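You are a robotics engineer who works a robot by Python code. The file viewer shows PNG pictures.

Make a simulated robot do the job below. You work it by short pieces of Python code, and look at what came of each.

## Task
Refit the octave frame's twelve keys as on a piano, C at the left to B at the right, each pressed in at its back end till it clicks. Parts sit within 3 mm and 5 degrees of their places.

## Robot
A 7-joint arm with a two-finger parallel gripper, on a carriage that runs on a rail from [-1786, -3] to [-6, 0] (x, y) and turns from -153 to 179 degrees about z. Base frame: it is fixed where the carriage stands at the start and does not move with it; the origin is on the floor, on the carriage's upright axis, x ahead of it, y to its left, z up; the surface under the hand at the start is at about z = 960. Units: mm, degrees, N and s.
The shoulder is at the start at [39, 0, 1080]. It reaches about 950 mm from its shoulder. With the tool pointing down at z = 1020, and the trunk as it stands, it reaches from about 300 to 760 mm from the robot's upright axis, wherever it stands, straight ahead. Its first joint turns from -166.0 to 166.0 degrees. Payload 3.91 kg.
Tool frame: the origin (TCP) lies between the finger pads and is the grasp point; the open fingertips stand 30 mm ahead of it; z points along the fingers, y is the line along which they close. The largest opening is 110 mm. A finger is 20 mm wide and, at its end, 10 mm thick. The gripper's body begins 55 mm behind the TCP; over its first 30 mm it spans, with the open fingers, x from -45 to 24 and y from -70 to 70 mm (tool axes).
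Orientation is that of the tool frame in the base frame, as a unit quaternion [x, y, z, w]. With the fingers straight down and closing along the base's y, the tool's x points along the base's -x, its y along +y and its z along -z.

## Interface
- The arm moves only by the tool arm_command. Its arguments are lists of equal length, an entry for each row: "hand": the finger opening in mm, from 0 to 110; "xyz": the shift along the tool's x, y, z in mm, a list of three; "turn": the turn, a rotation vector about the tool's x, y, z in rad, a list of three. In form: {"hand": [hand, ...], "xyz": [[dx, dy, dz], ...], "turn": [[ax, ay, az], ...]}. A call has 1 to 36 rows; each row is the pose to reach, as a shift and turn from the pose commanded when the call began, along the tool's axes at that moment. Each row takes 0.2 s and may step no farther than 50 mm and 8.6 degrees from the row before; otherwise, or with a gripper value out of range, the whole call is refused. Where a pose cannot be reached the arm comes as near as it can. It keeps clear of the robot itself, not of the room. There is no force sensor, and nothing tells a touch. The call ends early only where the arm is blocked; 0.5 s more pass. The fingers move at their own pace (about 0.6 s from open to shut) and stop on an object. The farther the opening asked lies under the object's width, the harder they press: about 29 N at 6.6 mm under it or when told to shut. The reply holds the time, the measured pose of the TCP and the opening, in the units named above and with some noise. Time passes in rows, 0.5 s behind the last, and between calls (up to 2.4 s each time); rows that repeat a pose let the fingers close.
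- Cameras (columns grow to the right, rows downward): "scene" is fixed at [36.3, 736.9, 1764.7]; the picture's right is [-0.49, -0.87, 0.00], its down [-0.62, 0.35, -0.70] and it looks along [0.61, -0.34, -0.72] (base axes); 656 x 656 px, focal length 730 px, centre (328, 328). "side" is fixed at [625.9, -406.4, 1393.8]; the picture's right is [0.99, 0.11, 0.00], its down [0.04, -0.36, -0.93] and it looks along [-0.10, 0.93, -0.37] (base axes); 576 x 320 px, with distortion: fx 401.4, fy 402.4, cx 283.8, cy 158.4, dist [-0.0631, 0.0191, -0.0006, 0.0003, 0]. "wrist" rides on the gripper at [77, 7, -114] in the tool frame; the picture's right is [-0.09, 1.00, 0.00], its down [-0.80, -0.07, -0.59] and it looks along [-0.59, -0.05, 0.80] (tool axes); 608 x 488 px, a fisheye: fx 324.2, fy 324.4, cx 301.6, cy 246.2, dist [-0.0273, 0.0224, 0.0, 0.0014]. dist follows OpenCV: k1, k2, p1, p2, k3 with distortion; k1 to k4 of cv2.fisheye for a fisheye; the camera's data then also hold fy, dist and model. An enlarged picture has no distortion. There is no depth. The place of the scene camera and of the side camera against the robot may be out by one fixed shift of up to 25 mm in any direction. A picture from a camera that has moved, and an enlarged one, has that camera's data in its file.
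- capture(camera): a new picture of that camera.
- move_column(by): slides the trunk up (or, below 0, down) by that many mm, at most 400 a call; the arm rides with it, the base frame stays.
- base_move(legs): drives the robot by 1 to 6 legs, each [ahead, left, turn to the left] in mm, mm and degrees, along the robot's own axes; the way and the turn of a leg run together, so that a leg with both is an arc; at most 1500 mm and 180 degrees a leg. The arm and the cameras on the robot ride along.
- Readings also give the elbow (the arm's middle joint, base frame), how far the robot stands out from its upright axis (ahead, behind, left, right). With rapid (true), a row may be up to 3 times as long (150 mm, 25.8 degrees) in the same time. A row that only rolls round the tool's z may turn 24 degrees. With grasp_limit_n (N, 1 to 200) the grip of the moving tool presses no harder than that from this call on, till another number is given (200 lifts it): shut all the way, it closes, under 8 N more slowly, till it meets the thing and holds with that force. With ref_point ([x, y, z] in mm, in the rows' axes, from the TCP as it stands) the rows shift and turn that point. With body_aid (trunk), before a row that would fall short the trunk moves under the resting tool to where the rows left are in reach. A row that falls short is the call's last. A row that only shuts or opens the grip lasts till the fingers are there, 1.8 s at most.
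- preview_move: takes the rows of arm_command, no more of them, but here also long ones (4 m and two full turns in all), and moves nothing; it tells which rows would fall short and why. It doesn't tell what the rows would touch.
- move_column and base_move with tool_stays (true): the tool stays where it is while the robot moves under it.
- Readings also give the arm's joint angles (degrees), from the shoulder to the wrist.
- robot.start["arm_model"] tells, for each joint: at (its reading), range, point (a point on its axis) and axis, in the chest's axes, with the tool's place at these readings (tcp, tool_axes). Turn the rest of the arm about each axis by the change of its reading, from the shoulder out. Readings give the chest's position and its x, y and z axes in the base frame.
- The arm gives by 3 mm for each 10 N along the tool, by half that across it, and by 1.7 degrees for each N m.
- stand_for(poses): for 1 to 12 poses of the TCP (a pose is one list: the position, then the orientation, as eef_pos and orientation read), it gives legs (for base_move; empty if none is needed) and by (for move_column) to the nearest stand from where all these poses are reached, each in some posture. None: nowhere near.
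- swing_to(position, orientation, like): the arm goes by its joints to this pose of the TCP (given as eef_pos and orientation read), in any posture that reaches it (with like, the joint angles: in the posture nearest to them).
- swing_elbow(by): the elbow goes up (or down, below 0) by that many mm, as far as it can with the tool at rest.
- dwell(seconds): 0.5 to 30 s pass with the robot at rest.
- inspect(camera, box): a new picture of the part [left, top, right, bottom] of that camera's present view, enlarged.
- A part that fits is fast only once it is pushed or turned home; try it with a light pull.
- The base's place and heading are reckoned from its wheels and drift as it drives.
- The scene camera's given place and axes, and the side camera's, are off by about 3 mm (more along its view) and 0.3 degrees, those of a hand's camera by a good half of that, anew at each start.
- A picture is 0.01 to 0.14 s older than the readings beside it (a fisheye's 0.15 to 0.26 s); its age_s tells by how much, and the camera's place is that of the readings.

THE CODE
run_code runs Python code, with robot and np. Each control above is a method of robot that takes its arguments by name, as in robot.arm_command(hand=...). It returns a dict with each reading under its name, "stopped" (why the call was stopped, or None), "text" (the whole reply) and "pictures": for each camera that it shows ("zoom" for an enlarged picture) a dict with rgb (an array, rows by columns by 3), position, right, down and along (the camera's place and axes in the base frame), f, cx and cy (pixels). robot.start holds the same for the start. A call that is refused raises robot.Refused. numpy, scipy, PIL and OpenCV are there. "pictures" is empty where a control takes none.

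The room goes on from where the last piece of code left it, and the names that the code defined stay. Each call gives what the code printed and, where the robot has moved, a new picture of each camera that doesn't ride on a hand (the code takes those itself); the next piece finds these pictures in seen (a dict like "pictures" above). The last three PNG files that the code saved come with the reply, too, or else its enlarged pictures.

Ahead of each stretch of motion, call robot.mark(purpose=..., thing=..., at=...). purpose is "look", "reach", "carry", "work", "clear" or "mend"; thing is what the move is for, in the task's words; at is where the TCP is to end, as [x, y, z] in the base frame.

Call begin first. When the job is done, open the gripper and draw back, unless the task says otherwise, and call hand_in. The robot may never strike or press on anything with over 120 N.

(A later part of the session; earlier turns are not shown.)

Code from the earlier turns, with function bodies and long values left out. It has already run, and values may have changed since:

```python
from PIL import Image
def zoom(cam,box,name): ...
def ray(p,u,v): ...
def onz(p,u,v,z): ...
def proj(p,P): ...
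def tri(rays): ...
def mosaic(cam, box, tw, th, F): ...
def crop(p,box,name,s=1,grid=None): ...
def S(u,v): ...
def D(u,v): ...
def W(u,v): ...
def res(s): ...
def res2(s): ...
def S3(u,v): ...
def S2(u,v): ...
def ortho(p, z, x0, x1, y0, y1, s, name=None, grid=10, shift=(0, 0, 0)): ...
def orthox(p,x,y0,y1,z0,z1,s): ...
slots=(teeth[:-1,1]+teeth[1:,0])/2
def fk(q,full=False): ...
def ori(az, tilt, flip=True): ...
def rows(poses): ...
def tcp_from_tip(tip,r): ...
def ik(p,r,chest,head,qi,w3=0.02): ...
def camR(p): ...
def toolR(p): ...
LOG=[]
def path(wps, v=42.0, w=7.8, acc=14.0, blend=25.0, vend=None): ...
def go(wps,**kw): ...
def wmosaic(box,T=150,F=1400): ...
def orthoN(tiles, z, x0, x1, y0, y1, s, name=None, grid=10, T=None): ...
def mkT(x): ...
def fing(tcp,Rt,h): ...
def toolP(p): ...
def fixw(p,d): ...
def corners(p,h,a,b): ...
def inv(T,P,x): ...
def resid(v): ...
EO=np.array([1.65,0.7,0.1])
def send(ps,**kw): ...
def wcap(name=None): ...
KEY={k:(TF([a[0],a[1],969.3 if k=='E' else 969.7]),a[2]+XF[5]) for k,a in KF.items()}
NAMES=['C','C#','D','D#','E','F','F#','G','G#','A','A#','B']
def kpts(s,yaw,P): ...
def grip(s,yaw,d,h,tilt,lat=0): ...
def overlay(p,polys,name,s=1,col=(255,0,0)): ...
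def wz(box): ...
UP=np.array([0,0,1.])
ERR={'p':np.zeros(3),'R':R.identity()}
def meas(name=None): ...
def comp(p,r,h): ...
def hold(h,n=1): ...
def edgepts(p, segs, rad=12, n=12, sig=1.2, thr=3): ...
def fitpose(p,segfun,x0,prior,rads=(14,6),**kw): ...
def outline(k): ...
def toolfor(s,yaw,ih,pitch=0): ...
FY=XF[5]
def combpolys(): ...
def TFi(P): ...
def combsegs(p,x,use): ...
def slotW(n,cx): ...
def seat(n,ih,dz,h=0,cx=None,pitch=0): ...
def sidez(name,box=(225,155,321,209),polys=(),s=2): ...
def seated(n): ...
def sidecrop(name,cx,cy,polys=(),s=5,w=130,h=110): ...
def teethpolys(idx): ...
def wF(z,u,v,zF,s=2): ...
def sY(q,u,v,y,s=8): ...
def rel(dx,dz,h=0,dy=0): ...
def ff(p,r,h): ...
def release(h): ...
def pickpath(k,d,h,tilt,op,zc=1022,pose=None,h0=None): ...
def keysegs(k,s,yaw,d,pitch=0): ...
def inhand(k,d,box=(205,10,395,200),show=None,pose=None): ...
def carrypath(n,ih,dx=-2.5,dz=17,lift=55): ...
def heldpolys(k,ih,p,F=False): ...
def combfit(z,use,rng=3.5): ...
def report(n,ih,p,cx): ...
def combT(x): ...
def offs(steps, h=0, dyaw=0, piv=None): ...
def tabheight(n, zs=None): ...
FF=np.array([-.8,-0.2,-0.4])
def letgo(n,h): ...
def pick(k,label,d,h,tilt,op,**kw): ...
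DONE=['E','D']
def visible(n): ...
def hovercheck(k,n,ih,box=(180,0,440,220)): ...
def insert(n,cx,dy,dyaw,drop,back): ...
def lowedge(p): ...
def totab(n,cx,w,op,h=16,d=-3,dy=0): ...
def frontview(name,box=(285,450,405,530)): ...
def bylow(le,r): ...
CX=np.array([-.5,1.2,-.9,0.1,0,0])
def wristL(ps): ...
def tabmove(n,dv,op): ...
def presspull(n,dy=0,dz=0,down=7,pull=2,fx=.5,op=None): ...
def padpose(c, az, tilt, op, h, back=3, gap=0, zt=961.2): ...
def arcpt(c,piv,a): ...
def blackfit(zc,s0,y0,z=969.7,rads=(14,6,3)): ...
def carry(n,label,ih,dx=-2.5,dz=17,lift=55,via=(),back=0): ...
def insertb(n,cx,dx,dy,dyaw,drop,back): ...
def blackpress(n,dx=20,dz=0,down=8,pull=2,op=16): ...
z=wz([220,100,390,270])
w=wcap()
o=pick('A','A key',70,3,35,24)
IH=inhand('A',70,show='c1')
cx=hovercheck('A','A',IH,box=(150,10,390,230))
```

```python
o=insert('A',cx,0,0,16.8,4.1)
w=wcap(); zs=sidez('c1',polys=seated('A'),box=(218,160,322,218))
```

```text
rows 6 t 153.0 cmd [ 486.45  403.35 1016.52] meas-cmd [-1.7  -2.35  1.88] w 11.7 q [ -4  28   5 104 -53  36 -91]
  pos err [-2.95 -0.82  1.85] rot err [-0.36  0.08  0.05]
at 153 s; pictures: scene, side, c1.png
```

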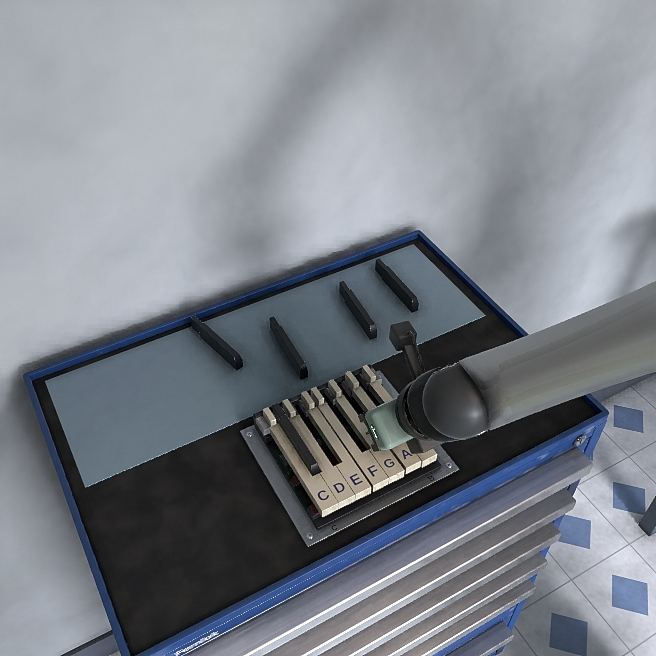

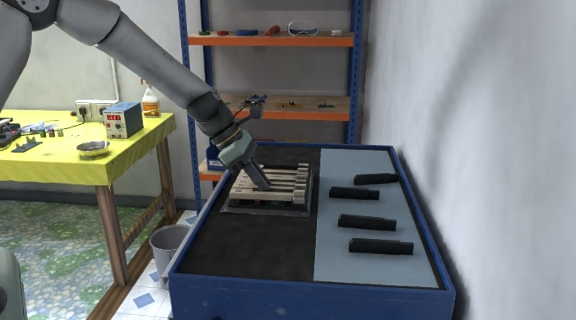

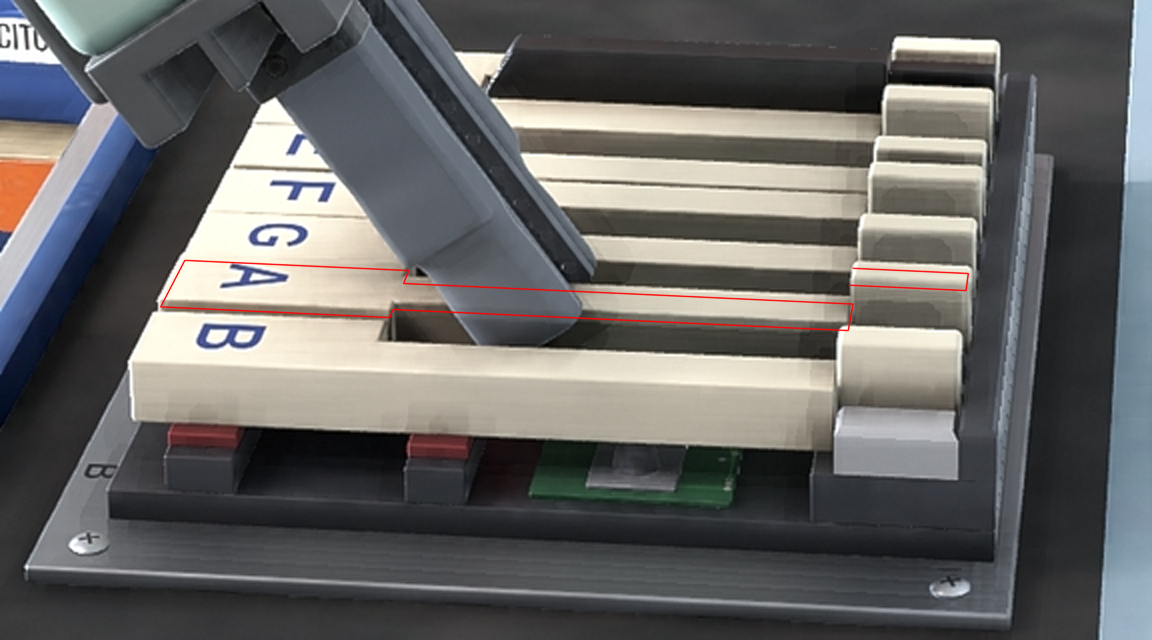

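```python
import inspect as _i
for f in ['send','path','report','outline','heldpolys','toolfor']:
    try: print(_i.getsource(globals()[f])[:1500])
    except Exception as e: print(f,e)
print(NAMES,slots,CX,FY,FF,ERR)
print({k:v for k,v in KEY.items()})
sidez('c1',polys=seated('A'),box=(245,160,325,205))
p=wcap('c2'); print(lowedge(p), slotW('A',cx))
```

```text
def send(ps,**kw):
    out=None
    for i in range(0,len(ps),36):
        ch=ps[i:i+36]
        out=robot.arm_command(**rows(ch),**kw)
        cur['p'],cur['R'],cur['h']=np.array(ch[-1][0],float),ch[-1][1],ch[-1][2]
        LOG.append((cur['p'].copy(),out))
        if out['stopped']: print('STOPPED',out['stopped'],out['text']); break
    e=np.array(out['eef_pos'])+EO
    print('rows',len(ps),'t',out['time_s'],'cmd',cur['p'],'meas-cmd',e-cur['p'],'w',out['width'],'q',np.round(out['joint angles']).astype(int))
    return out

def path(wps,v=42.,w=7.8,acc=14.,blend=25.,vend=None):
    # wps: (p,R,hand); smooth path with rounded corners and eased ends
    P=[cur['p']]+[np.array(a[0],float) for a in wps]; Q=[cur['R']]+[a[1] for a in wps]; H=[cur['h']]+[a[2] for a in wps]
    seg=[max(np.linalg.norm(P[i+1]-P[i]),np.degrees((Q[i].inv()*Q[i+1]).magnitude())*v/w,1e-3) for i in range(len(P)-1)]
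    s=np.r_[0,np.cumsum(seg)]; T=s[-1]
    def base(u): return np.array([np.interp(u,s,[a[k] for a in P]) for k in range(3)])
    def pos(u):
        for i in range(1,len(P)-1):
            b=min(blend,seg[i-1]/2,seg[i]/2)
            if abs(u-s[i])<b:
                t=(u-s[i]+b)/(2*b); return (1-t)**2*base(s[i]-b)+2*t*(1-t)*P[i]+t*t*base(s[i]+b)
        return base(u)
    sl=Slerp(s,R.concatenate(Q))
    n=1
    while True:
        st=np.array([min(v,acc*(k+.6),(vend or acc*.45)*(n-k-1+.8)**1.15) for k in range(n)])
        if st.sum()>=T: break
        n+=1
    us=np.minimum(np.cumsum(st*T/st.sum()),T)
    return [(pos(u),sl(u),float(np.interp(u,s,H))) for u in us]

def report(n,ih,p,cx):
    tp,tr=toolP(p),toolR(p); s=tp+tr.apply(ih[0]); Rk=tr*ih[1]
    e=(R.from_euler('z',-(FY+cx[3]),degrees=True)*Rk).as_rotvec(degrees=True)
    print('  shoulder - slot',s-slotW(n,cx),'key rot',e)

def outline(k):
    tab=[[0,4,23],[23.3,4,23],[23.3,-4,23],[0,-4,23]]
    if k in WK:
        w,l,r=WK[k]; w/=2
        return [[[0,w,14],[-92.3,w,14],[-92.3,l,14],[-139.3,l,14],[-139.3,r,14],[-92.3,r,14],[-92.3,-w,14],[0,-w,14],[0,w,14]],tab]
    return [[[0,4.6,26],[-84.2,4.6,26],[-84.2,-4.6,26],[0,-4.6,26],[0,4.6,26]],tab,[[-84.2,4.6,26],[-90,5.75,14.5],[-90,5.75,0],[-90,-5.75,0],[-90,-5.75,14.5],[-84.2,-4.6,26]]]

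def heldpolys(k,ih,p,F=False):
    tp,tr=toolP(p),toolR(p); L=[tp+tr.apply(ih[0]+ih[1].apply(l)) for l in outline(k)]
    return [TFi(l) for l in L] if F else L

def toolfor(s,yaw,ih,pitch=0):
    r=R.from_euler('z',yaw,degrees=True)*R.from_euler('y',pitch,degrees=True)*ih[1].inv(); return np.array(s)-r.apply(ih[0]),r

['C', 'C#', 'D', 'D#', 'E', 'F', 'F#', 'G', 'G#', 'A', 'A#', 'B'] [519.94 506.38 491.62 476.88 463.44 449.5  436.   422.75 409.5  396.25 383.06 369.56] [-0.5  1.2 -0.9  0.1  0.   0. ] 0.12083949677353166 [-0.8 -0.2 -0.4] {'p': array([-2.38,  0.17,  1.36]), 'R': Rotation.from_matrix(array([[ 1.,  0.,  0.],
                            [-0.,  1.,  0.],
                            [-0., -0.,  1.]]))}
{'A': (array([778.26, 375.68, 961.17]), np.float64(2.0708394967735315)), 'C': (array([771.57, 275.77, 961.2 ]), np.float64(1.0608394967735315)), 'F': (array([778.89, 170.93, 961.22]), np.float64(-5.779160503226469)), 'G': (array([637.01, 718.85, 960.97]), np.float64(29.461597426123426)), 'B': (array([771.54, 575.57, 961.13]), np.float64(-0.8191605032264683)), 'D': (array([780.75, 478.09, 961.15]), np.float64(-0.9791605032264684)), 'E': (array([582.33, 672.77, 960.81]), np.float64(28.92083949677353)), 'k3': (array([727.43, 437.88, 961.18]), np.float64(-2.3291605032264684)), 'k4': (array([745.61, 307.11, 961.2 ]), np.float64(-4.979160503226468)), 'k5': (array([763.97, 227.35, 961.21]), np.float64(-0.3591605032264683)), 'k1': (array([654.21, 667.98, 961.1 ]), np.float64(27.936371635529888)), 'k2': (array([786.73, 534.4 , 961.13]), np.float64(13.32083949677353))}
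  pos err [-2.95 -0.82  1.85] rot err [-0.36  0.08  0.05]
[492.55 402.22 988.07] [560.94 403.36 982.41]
at 153 s; pictures: c1.png, c2.png
```

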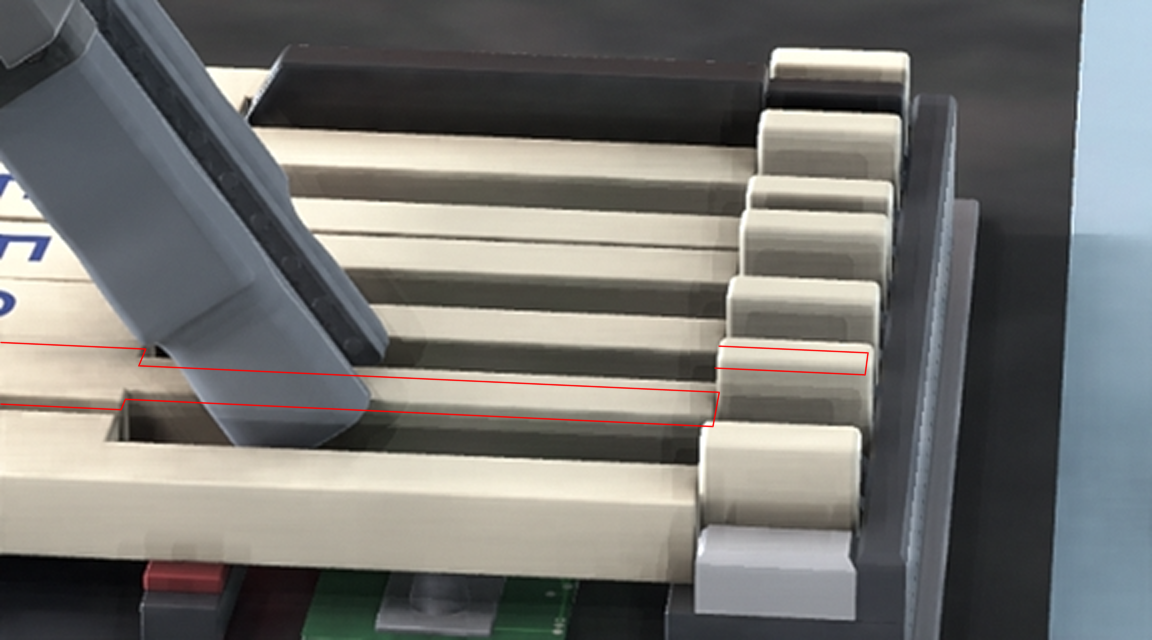

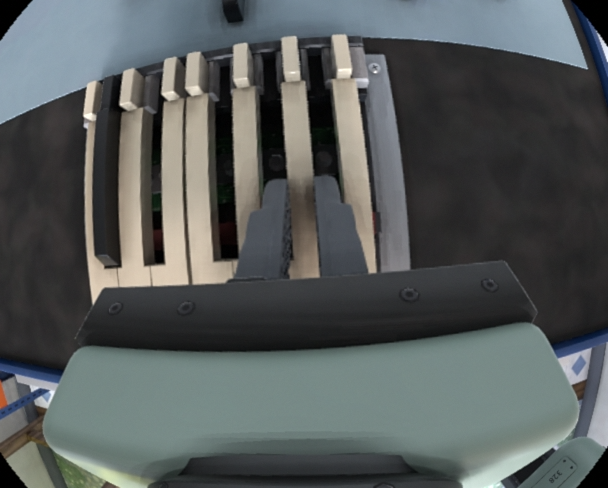

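```python
for p_,o in LOG[-12:]:
    print(np.round(p_,1), o['time_s'], o['width'], np.round(np.array(o['eef_pos'])+EO-p_,1))
print(slotW('G',cx), slotW('A',cx))
```

```text
[672.1 616.5 987.5] 129.2 109.4 [-1.3  0.  -0.7]
[662.9 660.4 987.8] 131.2 21.3 [-0.7 -0.3  2.1]
[521.5 653.2 994.6] 133.5 21.3 [ 0.3  0.4 -0.1]
[567.6 679.4 993.8] 135.7 11.3 [-0.7  0.1 -0.1]
[ 479.2  429.8 1033.1] 138.8 11.3 [ 0.1 -0.8  0.5]
[ 482.   430.5 1017.9] 140.6 11.3 [-0.9 -0.8  0. ]
[ 557.5  430.5 1029.9] 142.6 14.3 [ 0.2 -0.5  0.6]
[ 557.5  430.5 1029.6] 144.4 7.1 [ 0.  -0.1 -0.9]
[ 557.5  430.5 1027.6] 145.2 14.7 [-0.3 -0.4 -0.2]
[700.1 373.  994.9] 148.2 11.7 [ 0.6  0.4 -0.4]
[ 482.4  403.4 1033.3] 151.3 11.7 [-1.6 -0.2  1.2]
[ 486.5  403.4 1016.5] 153.0 11.7 [-1.7 -2.4  1.9]
[560.91 429.86 982.47] [560.94 403.36 982.41]
at 153 s; pictures: none, as the robot has not moved
```

```python
o=send(tabmove('A',[71.5,0.1,13.2],14.8))
robot.dwell(seconds=.5)
w=meas()
z=wz([215,60,395,220]); Image.fromarray(z['rgb']).save('c2.png')
sidez('c1',polys=seated('A'),box=(245,160,325,205))
print(lowedge(w)-slotW('A',cx))
```

```text
rows 8 t 155.1 cmd [ 557.95  403.45 1029.72] meas-cmd [0.2  0.55 0.78] w 14.8 q [   3   34    7   92  -48   38 -103]
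  pos err [-0.81  1.6   1.56] rot err [-0.27  0.15  0.09]
[ 5.22  1.43 18.55]
at 156 s; pictures: scene, side, c2.png, c1.png
```

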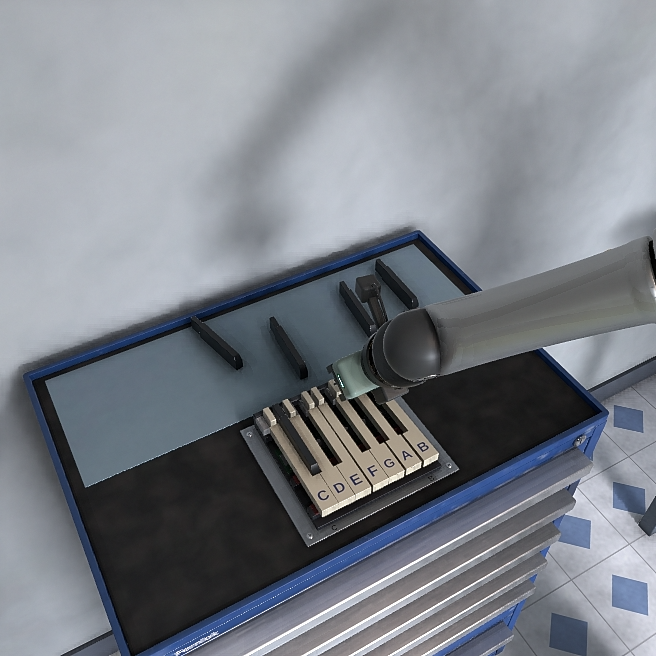

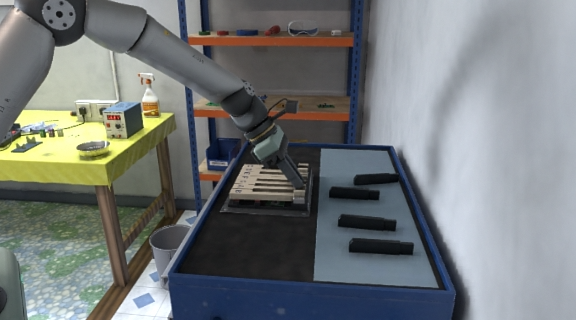

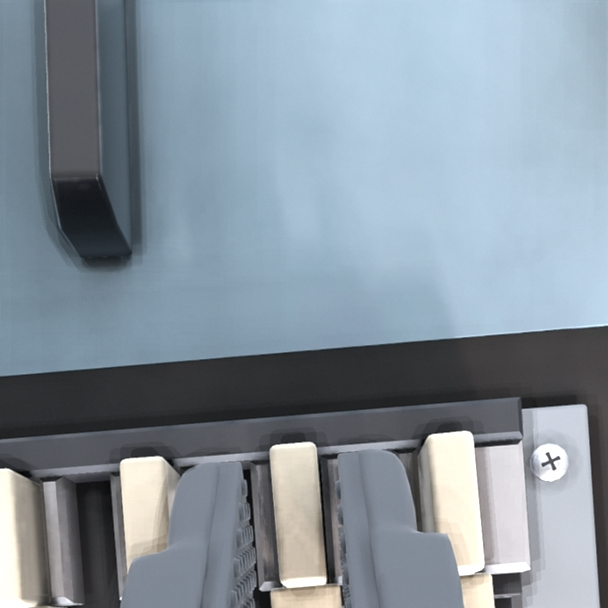

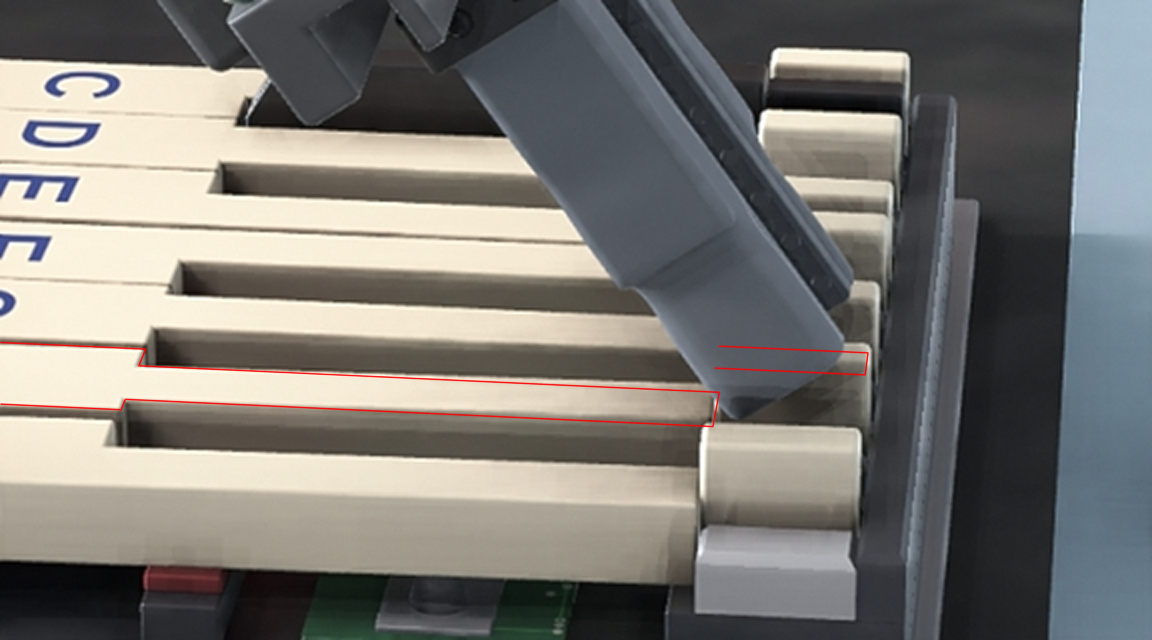

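```python
DONE.append('A')
o=presspull('A',-.4,-.5,down=7.4,pull=2)
sidez('c1',polys=seated('A'),box=(245,160,325,205))
w=meas(); print(lowedge(w)-slotW('A',cx))
```

```text
rows 7 t 157.4 cmd [ 557.95  403.05 1029.72] meas-cmd [-0.4   1.15 -0.82] w 6.9 q [   3   34    7   92  -48   37 -102]
  pos err [ 0.32  0.12 -1.23] rot err [-0.3  -0.03  0.1 ]
[ 6.44 -0.46 15.79]
at 157 s; pictures: scene, side, c1.png
```

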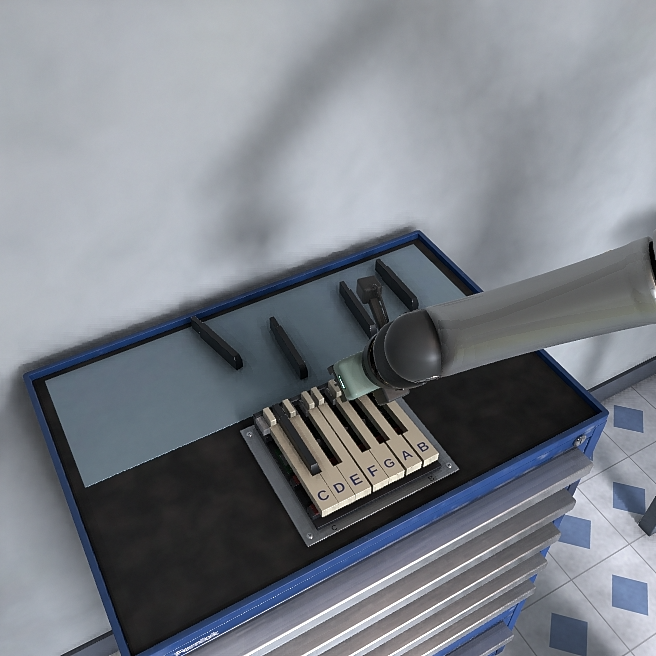

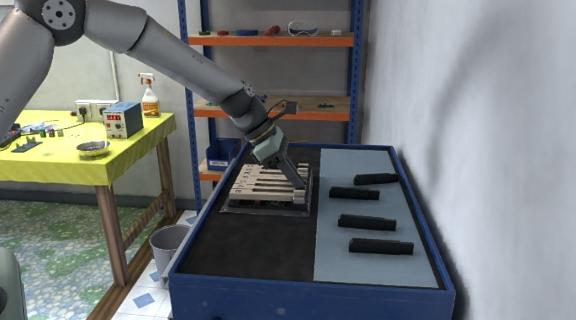

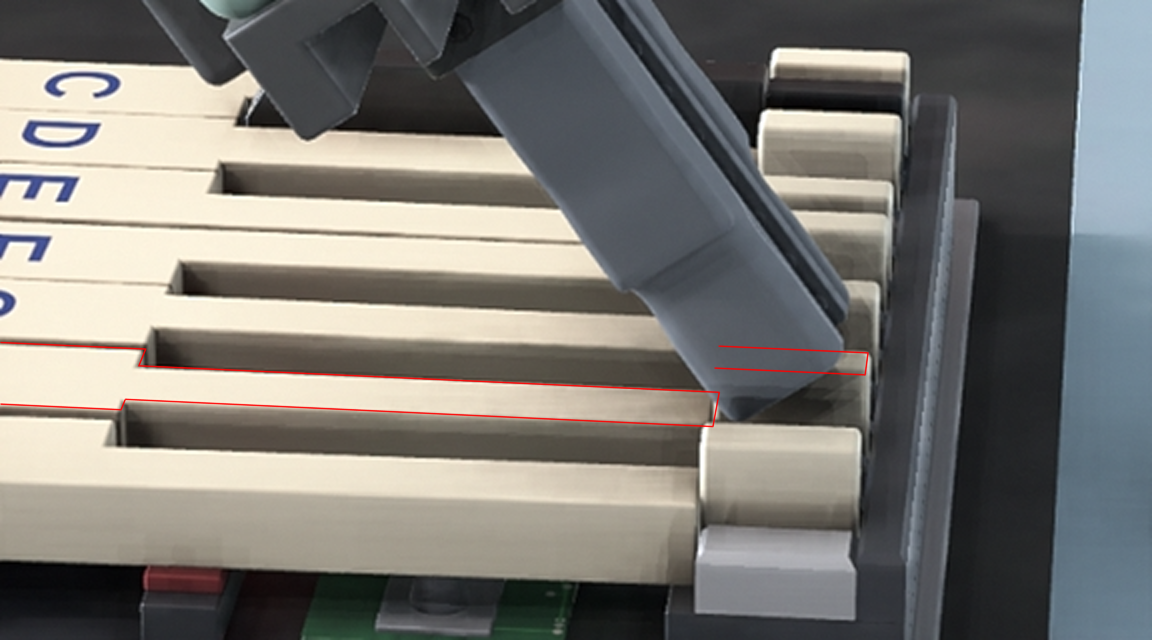

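```python
zc=robot.inspect(camera='scene',box=[170,240,430,400])['pictures']['zoom']
polys=[TFi(kpts(*KEY[k],l)) for k in ['k2','k3','k4','k5'] for l in outline('k')]
overlay(zc,polys,'c1',2)
zs=robot.inspect(camera='side',box=[310,160,430,270])['pictures']['zoom']
overlay(zs,polys,'c2',2)
for k,t in [('k3',35),('k2',45),('k2',50),('k4',35),('k4',40),('k5',40),('k5',45)]:
    gp,gr=grip(*KEY[k],35.5,15.5,t); print(k,t,gp,wristL([(gp,gr,0),(gp+UP*60,gr,0)]))
```

```text
k3 35 [ 682.95  439.68 1006.99] [686.95 697.71]
k2 45 [ 738.42  522.96 1004.92] [736.79 744.81]
k2 50 [ 736.07  522.41 1003.58] [722.59 729.58]
k4 35 [ 701.26  310.98 1007.01] [635.78 647.39]
k4 40 [ 698.66  311.2  1006.11] [620.25 631.02]
k5 40 [ 716.85  227.65 1006.12] [597.52 608.69]
k5 45 [ 714.33  227.66 1005.  ] [581.25 591.39]
at 157 s; pictures: c1.png, c2.png
```

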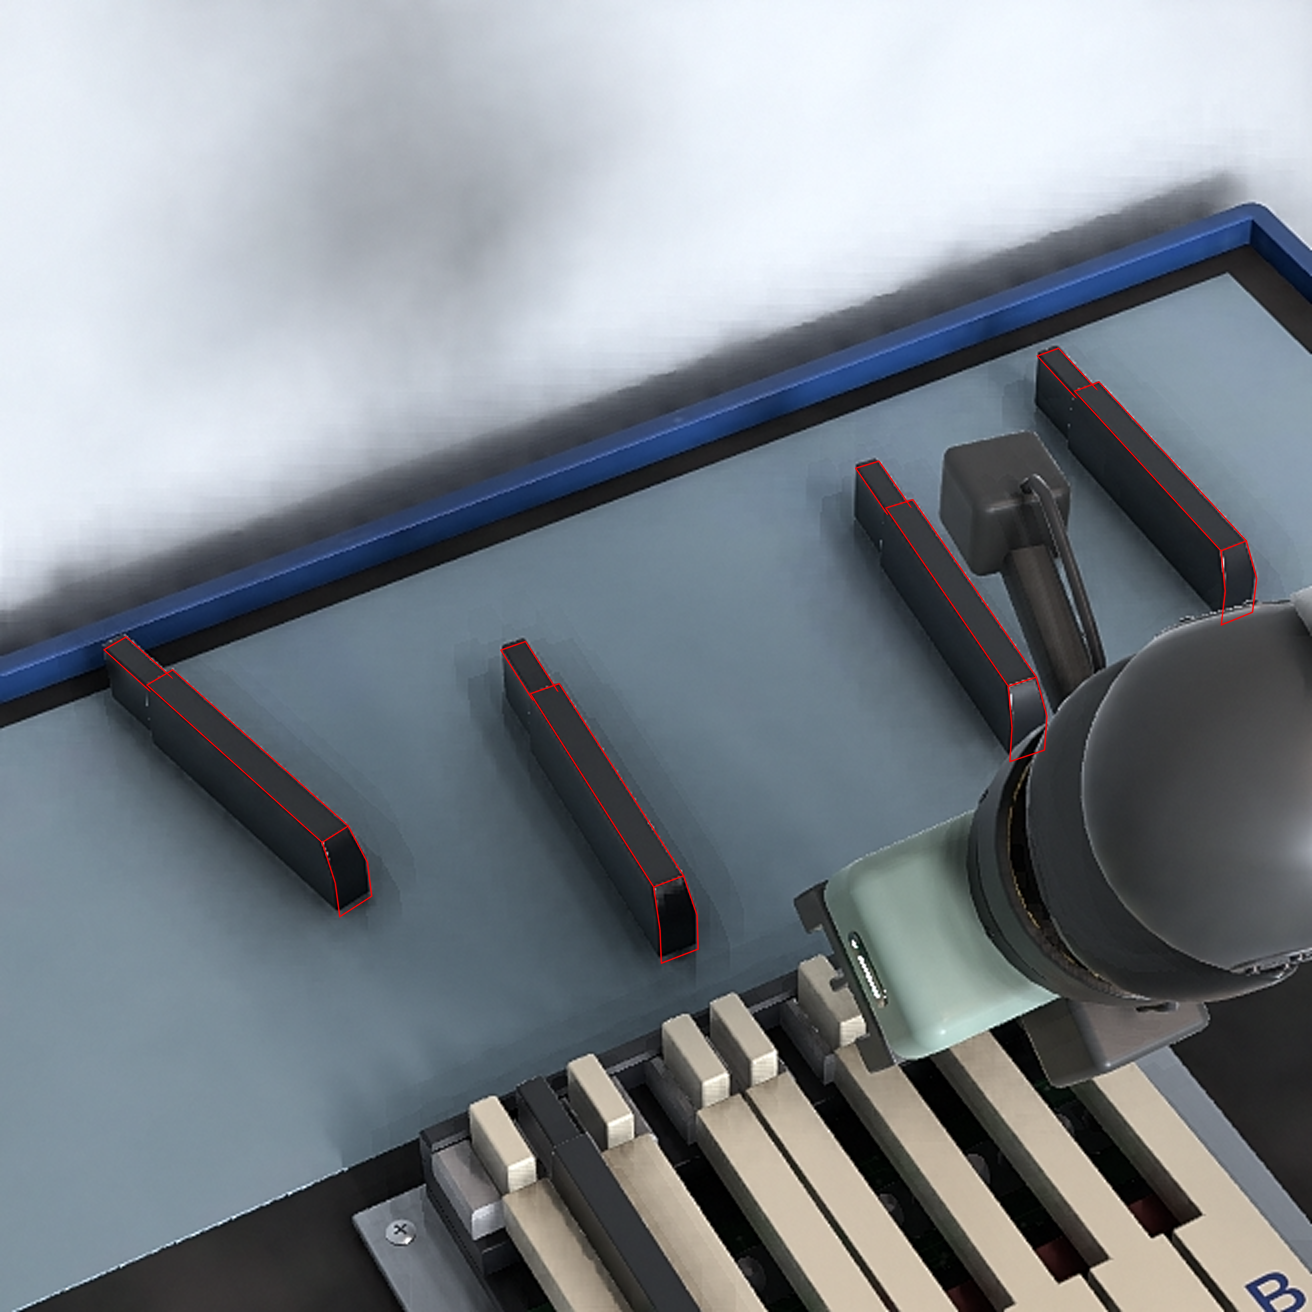

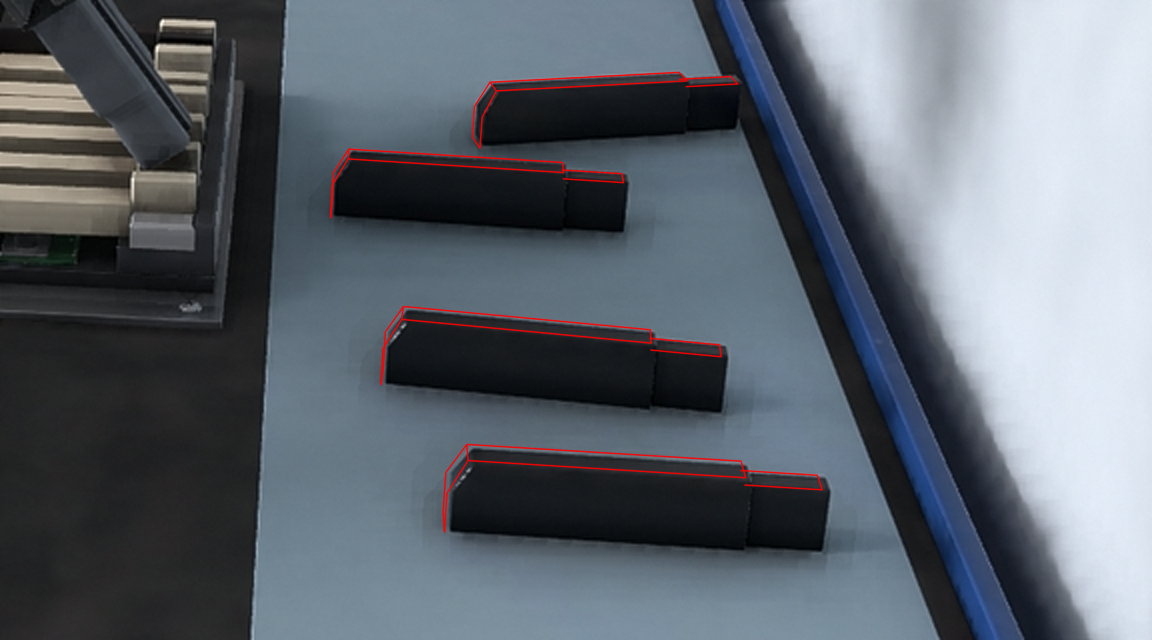

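```python
letgo('A',14.5)
o=pick('k3','black key G#',d=35.5,h=15.5,tilt=35,op=22)
robot.dwell(seconds=.5)
IH=inhand('k3',35.5,box=(215,50,385,220),show='c1')
sidez('c2',polys=[l for n in DONE for l in seated(n)],box=(222,150,326,212))
```

```text
rows 1 t 158.3 cmd [ 557.95  403.05 1027.72] meas-cmd [-1.3  -0.35  0.28] w 14.9 q [   3   34    7   92  -49   37 -102]
rows 11 t 161.1 cmd [ 683.75  439.88 1007.39] meas-cmd [-0.3   0.42  2.41] w 9.6 q [   8   54   10   57  -42   47 -118]
  key shift, yaw vs tool [ 0.85  0.3  -0.  ] 36 res 0.88 low edge in key frame [-37.12   0.6   17.55]
at 162 s; pictures: scene, side, c1.png, c2.png
```

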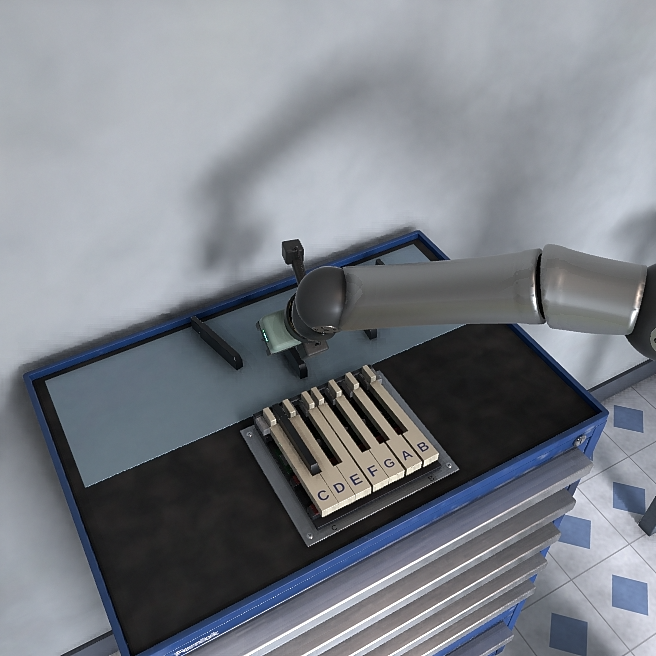

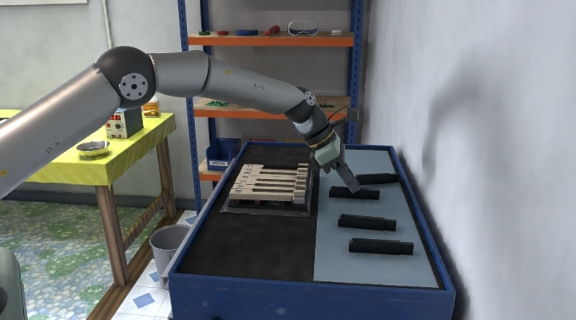

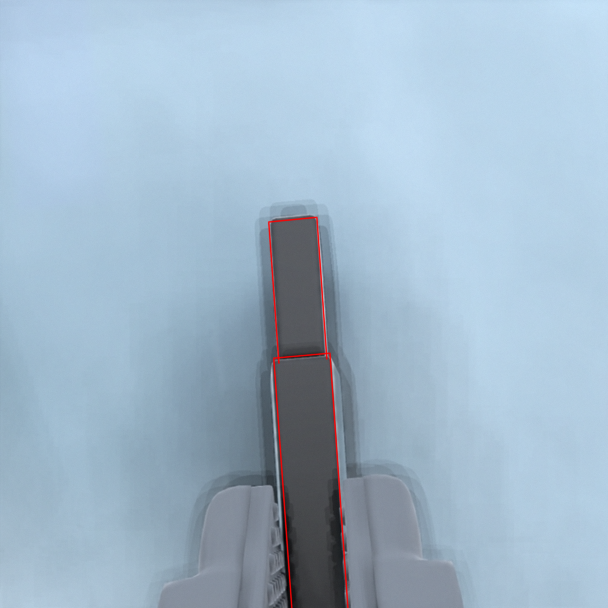

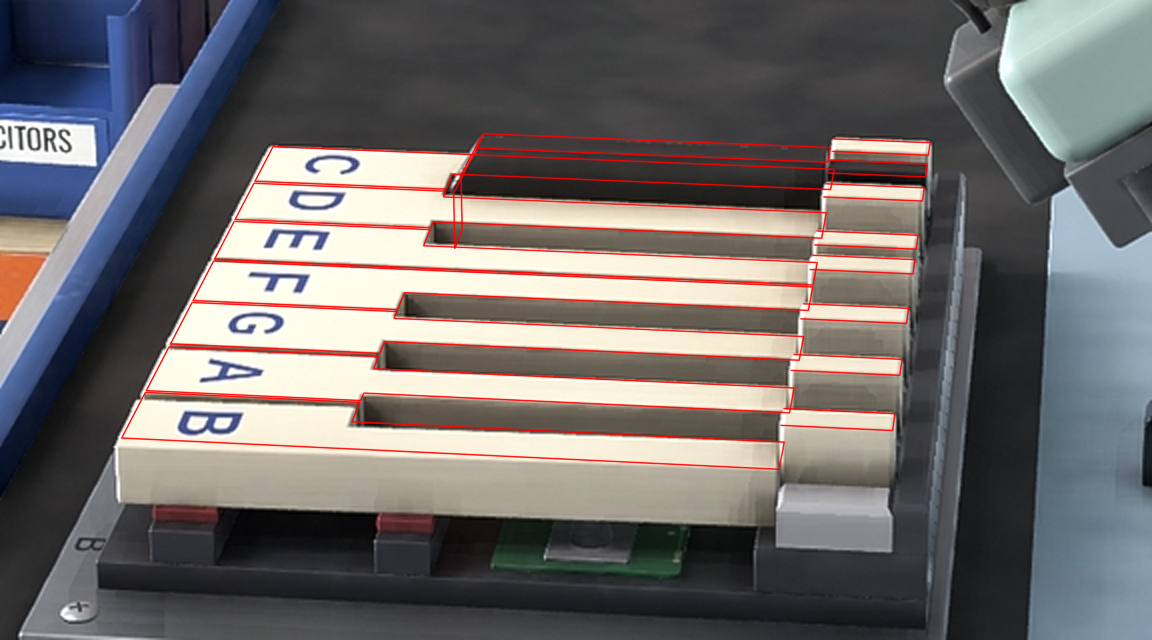

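```python
carry('G#','black key G#',IH,dx=-0.8,dz=18,lift=60)
cx=hovercheck('k3','G#',IH,box=(180,20,440,240))
```

```text
rows 12 t 164.3 cmd [ 515.81  417.   1047.93] meas-cmd [0.04 1.7  1.37] w 9.6 q [ -1  30   7  96 -48  39 -99]
  pos err [-2.19  0.45  0.7 ] rot err [-0.04  0.16 -0.14]
  comb [ 1.12  0.8  -0.1   0.02] grid [1.25 1.   0.  ] score 0.70 75 res 0.21
  refined [1.05 0.78 0.02 0.05 0.01 0.  ] 91 res 0.24
  shoulder - slot [-3.84  0.92 18.06] key rot [-0.04  0.16 -0.09]
at 165 s; pictures: scene, side, c3.png, c2.png
```

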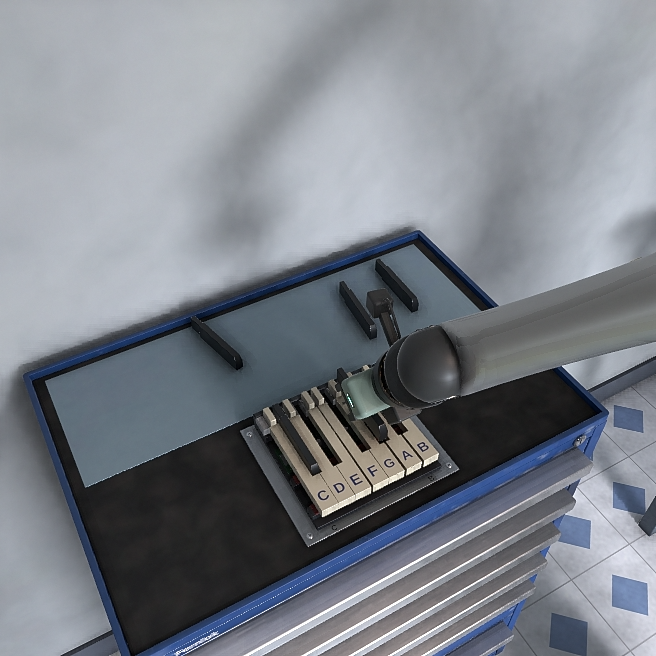

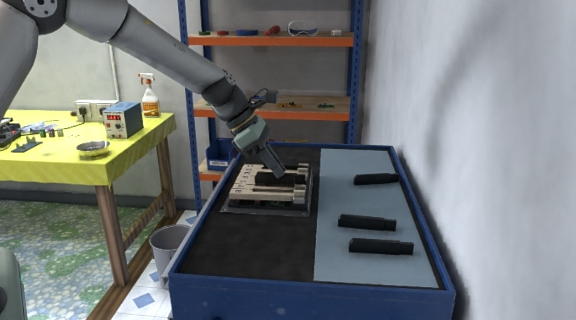

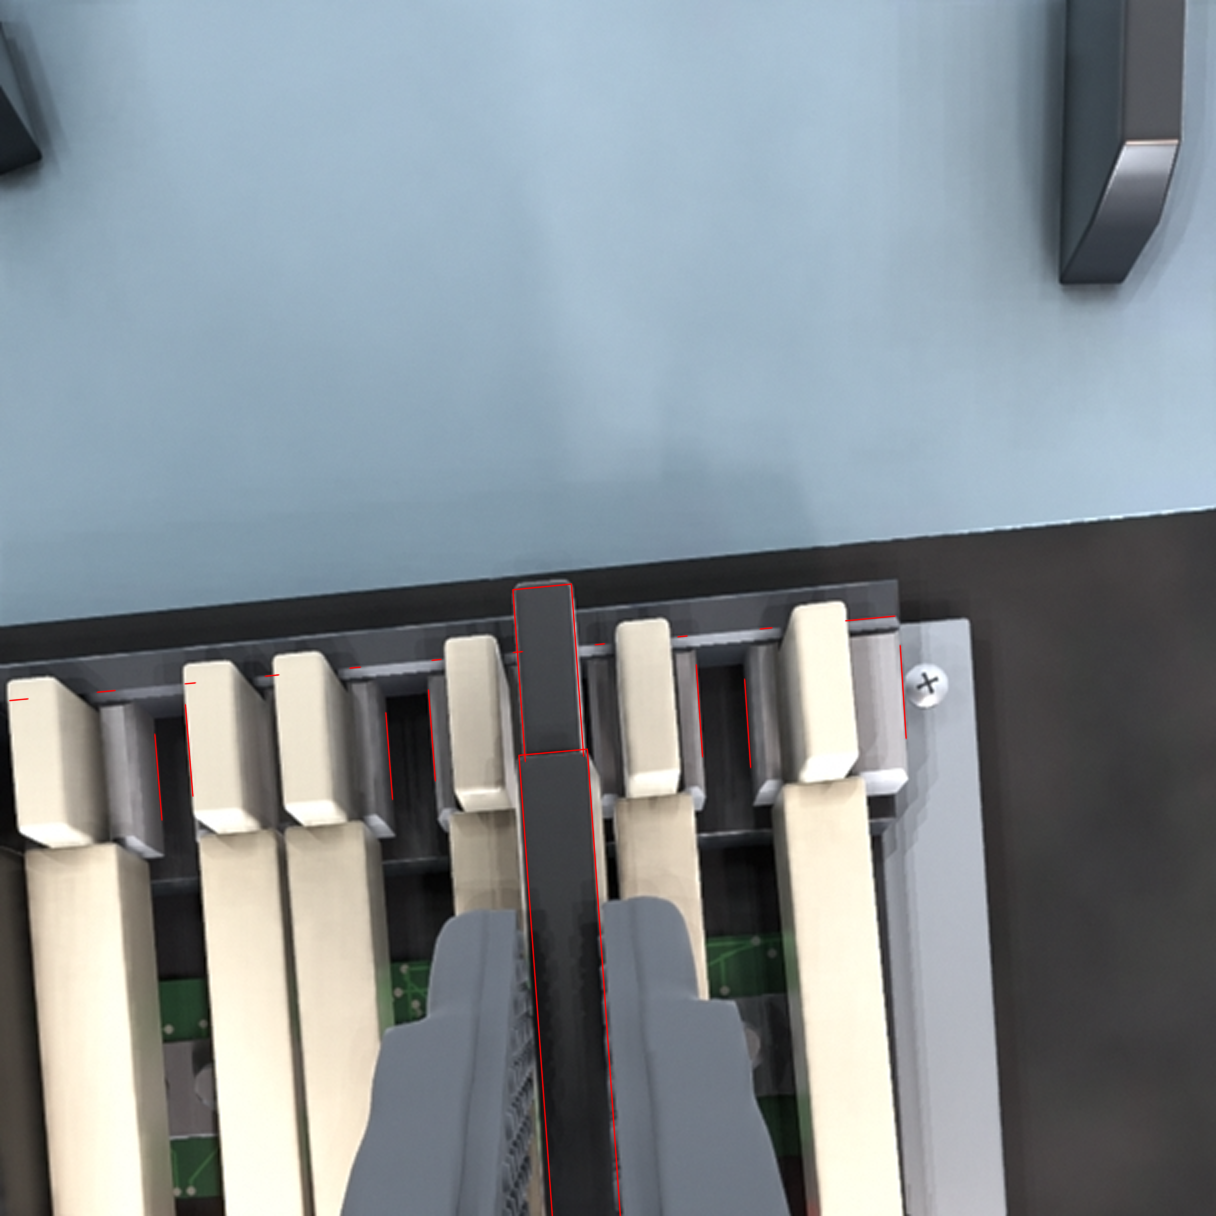

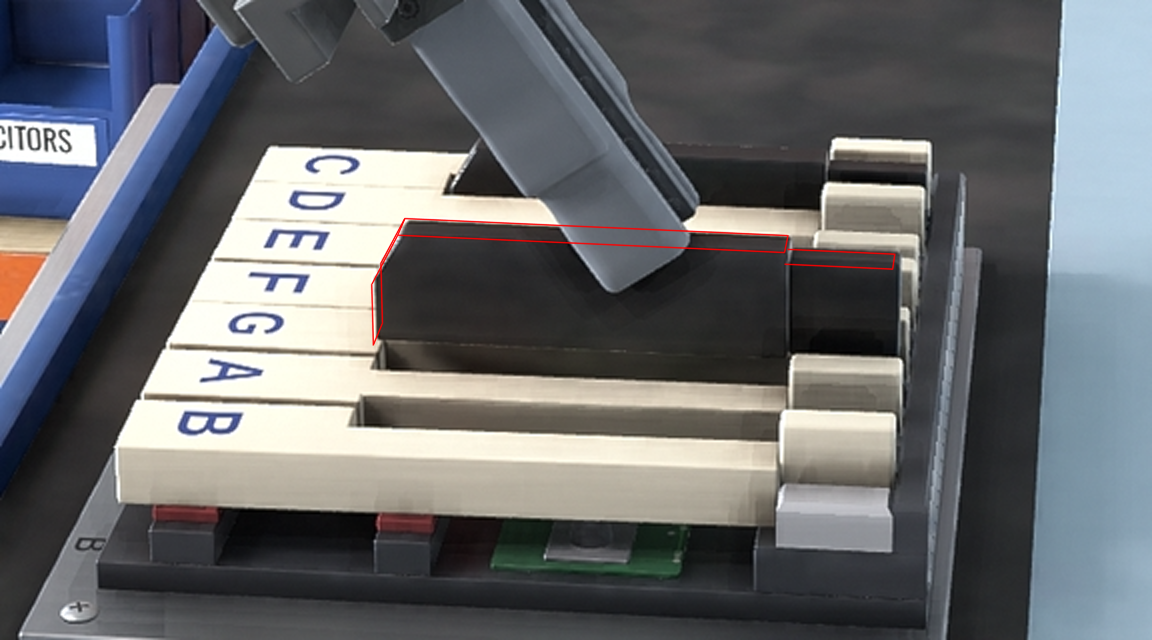

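```python
def sidefit(n,dy,dz=18,show='c1',box=(245,160,325,205)):
    zs=robot.inspect(camera='side',box=list(box))['pictures']['zoom']
    s0=np.array([565.6,slots[NAMES.index(n)]+dy,991.])
    overlay(zs,[l+[0,dy,dz] for l in seated(n)]+[s0+np.array([[23.3,-4,23+dz],[23.3,-4,dz],[0,-4,dz]]),s0+np.array([[0,-4.6,26+dz],[0,-5.75,14.5+dz],[0,-5.75,dz],[-90,-5.75,dz]])],show,2)
    a=proj(zs,np.array([s0+[0,0,dz],s0+[1,0,dz],s0+[0,0,dz+1]])); print('px per mm (x,z) at 2x',2*(a[1]-a[0]),2*(a[2]-a[0]))
    return zs
zs=sidefit('G#',.9)
```

```text
px per mm (x,z) at 2x [6.31 0.28] [ 0.07 -5.74]
at 165 s; pictures: c1.png
```

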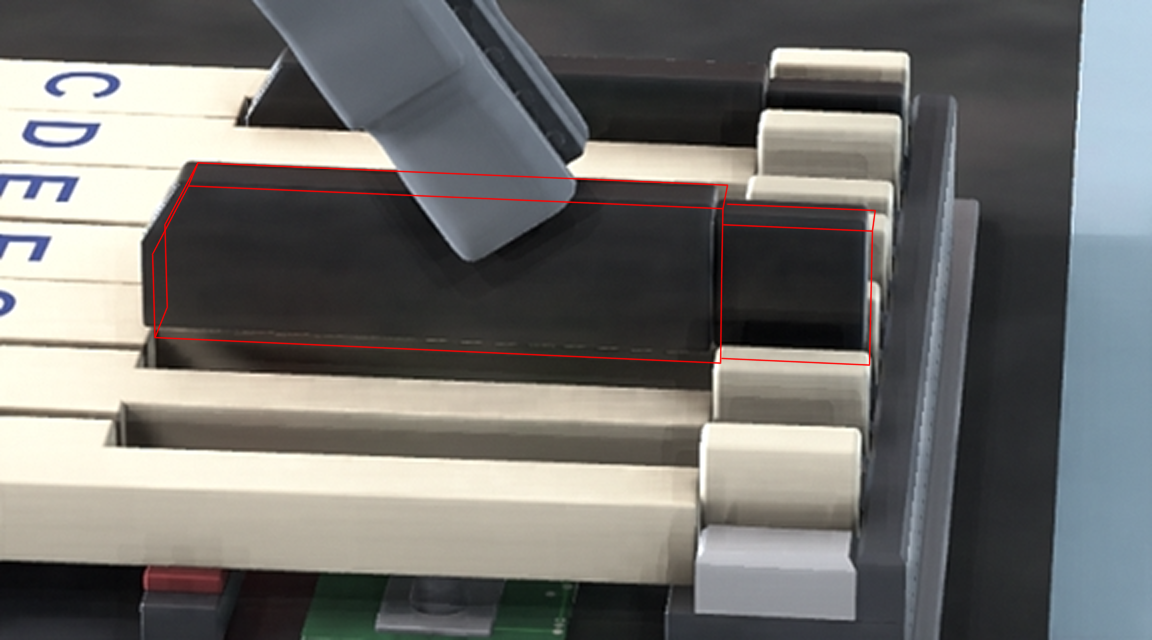

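```python
o=insertb('G#',cx,dx=.9,dy=-.9,dyaw=.1,drop=16.4,back=1.0)
zs=sidefit('G#',0,dz=0)
w=meas(); z=wz([200,40,420,230]); Image.fromarray(z['rgb']).save('c2.png'); print(lowedge(w)-slotW('G#',cx))
```

```text
rows 6 t 166.3 cmd [ 517.71  416.02 1031.53] meas-cmd [-1.26 -0.82  0.67] w 9.6 q [ -1  31   6  96 -49  38 -98]
px per mm (x,z) at 2x [6.27 0.29] [ 0.07 -5.66]
  pos err [-1.25  0.02 -0.5 ] rot err [-0.    0.23 -0.2 ]
[-38.12   0.08  18.1 ]
at 166 s; pictures: scene, side, c1.png, c2.png
```

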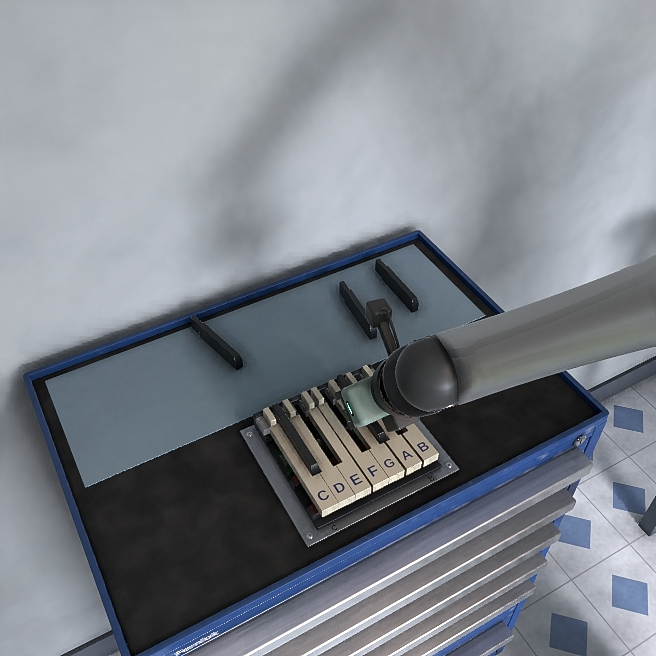

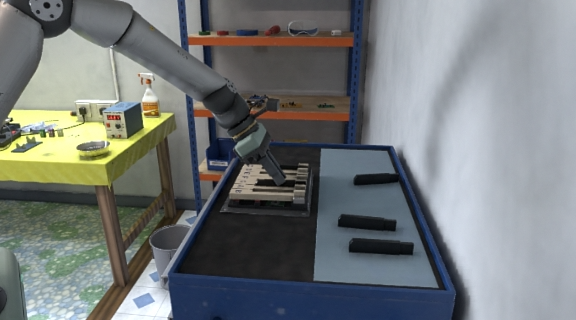

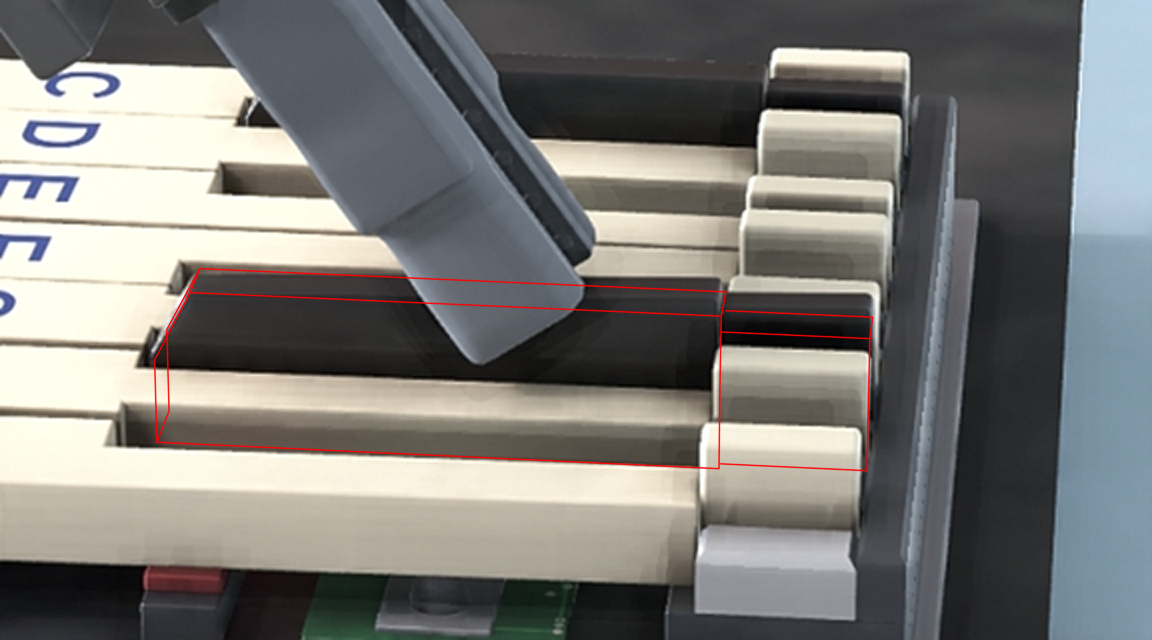

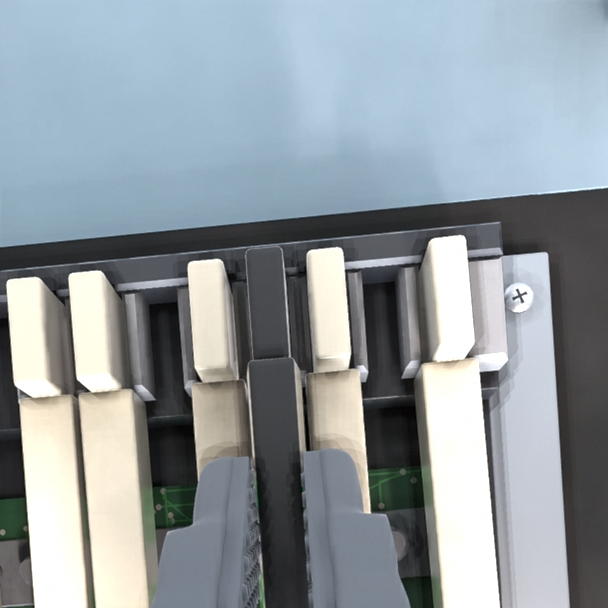

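```python
o=blackpress('G#',dx=21,dz=-.2)
zs=sidefit('G#',0,dz=0)
w=meas(); print(lowedge(w)-slotW('G#',cx))
```

```text
rows 10 t 169.3 cmd [ 538.71  416.02 1031.83] meas-cmd [ 0.04  0.68 -4.03] w 9.7 q [   0   33    6   93  -49   38 -100]
px per mm (x,z) at 2x [6.27 0.29] [ 0.07 -5.66]
  pos err [-1.06  0.29 -3.7 ] rot err [-0.14 -0.06 -0.2 ]
[-16.78   0.28  15.24]
at 169 s; pictures: scene, side, c1.png
```

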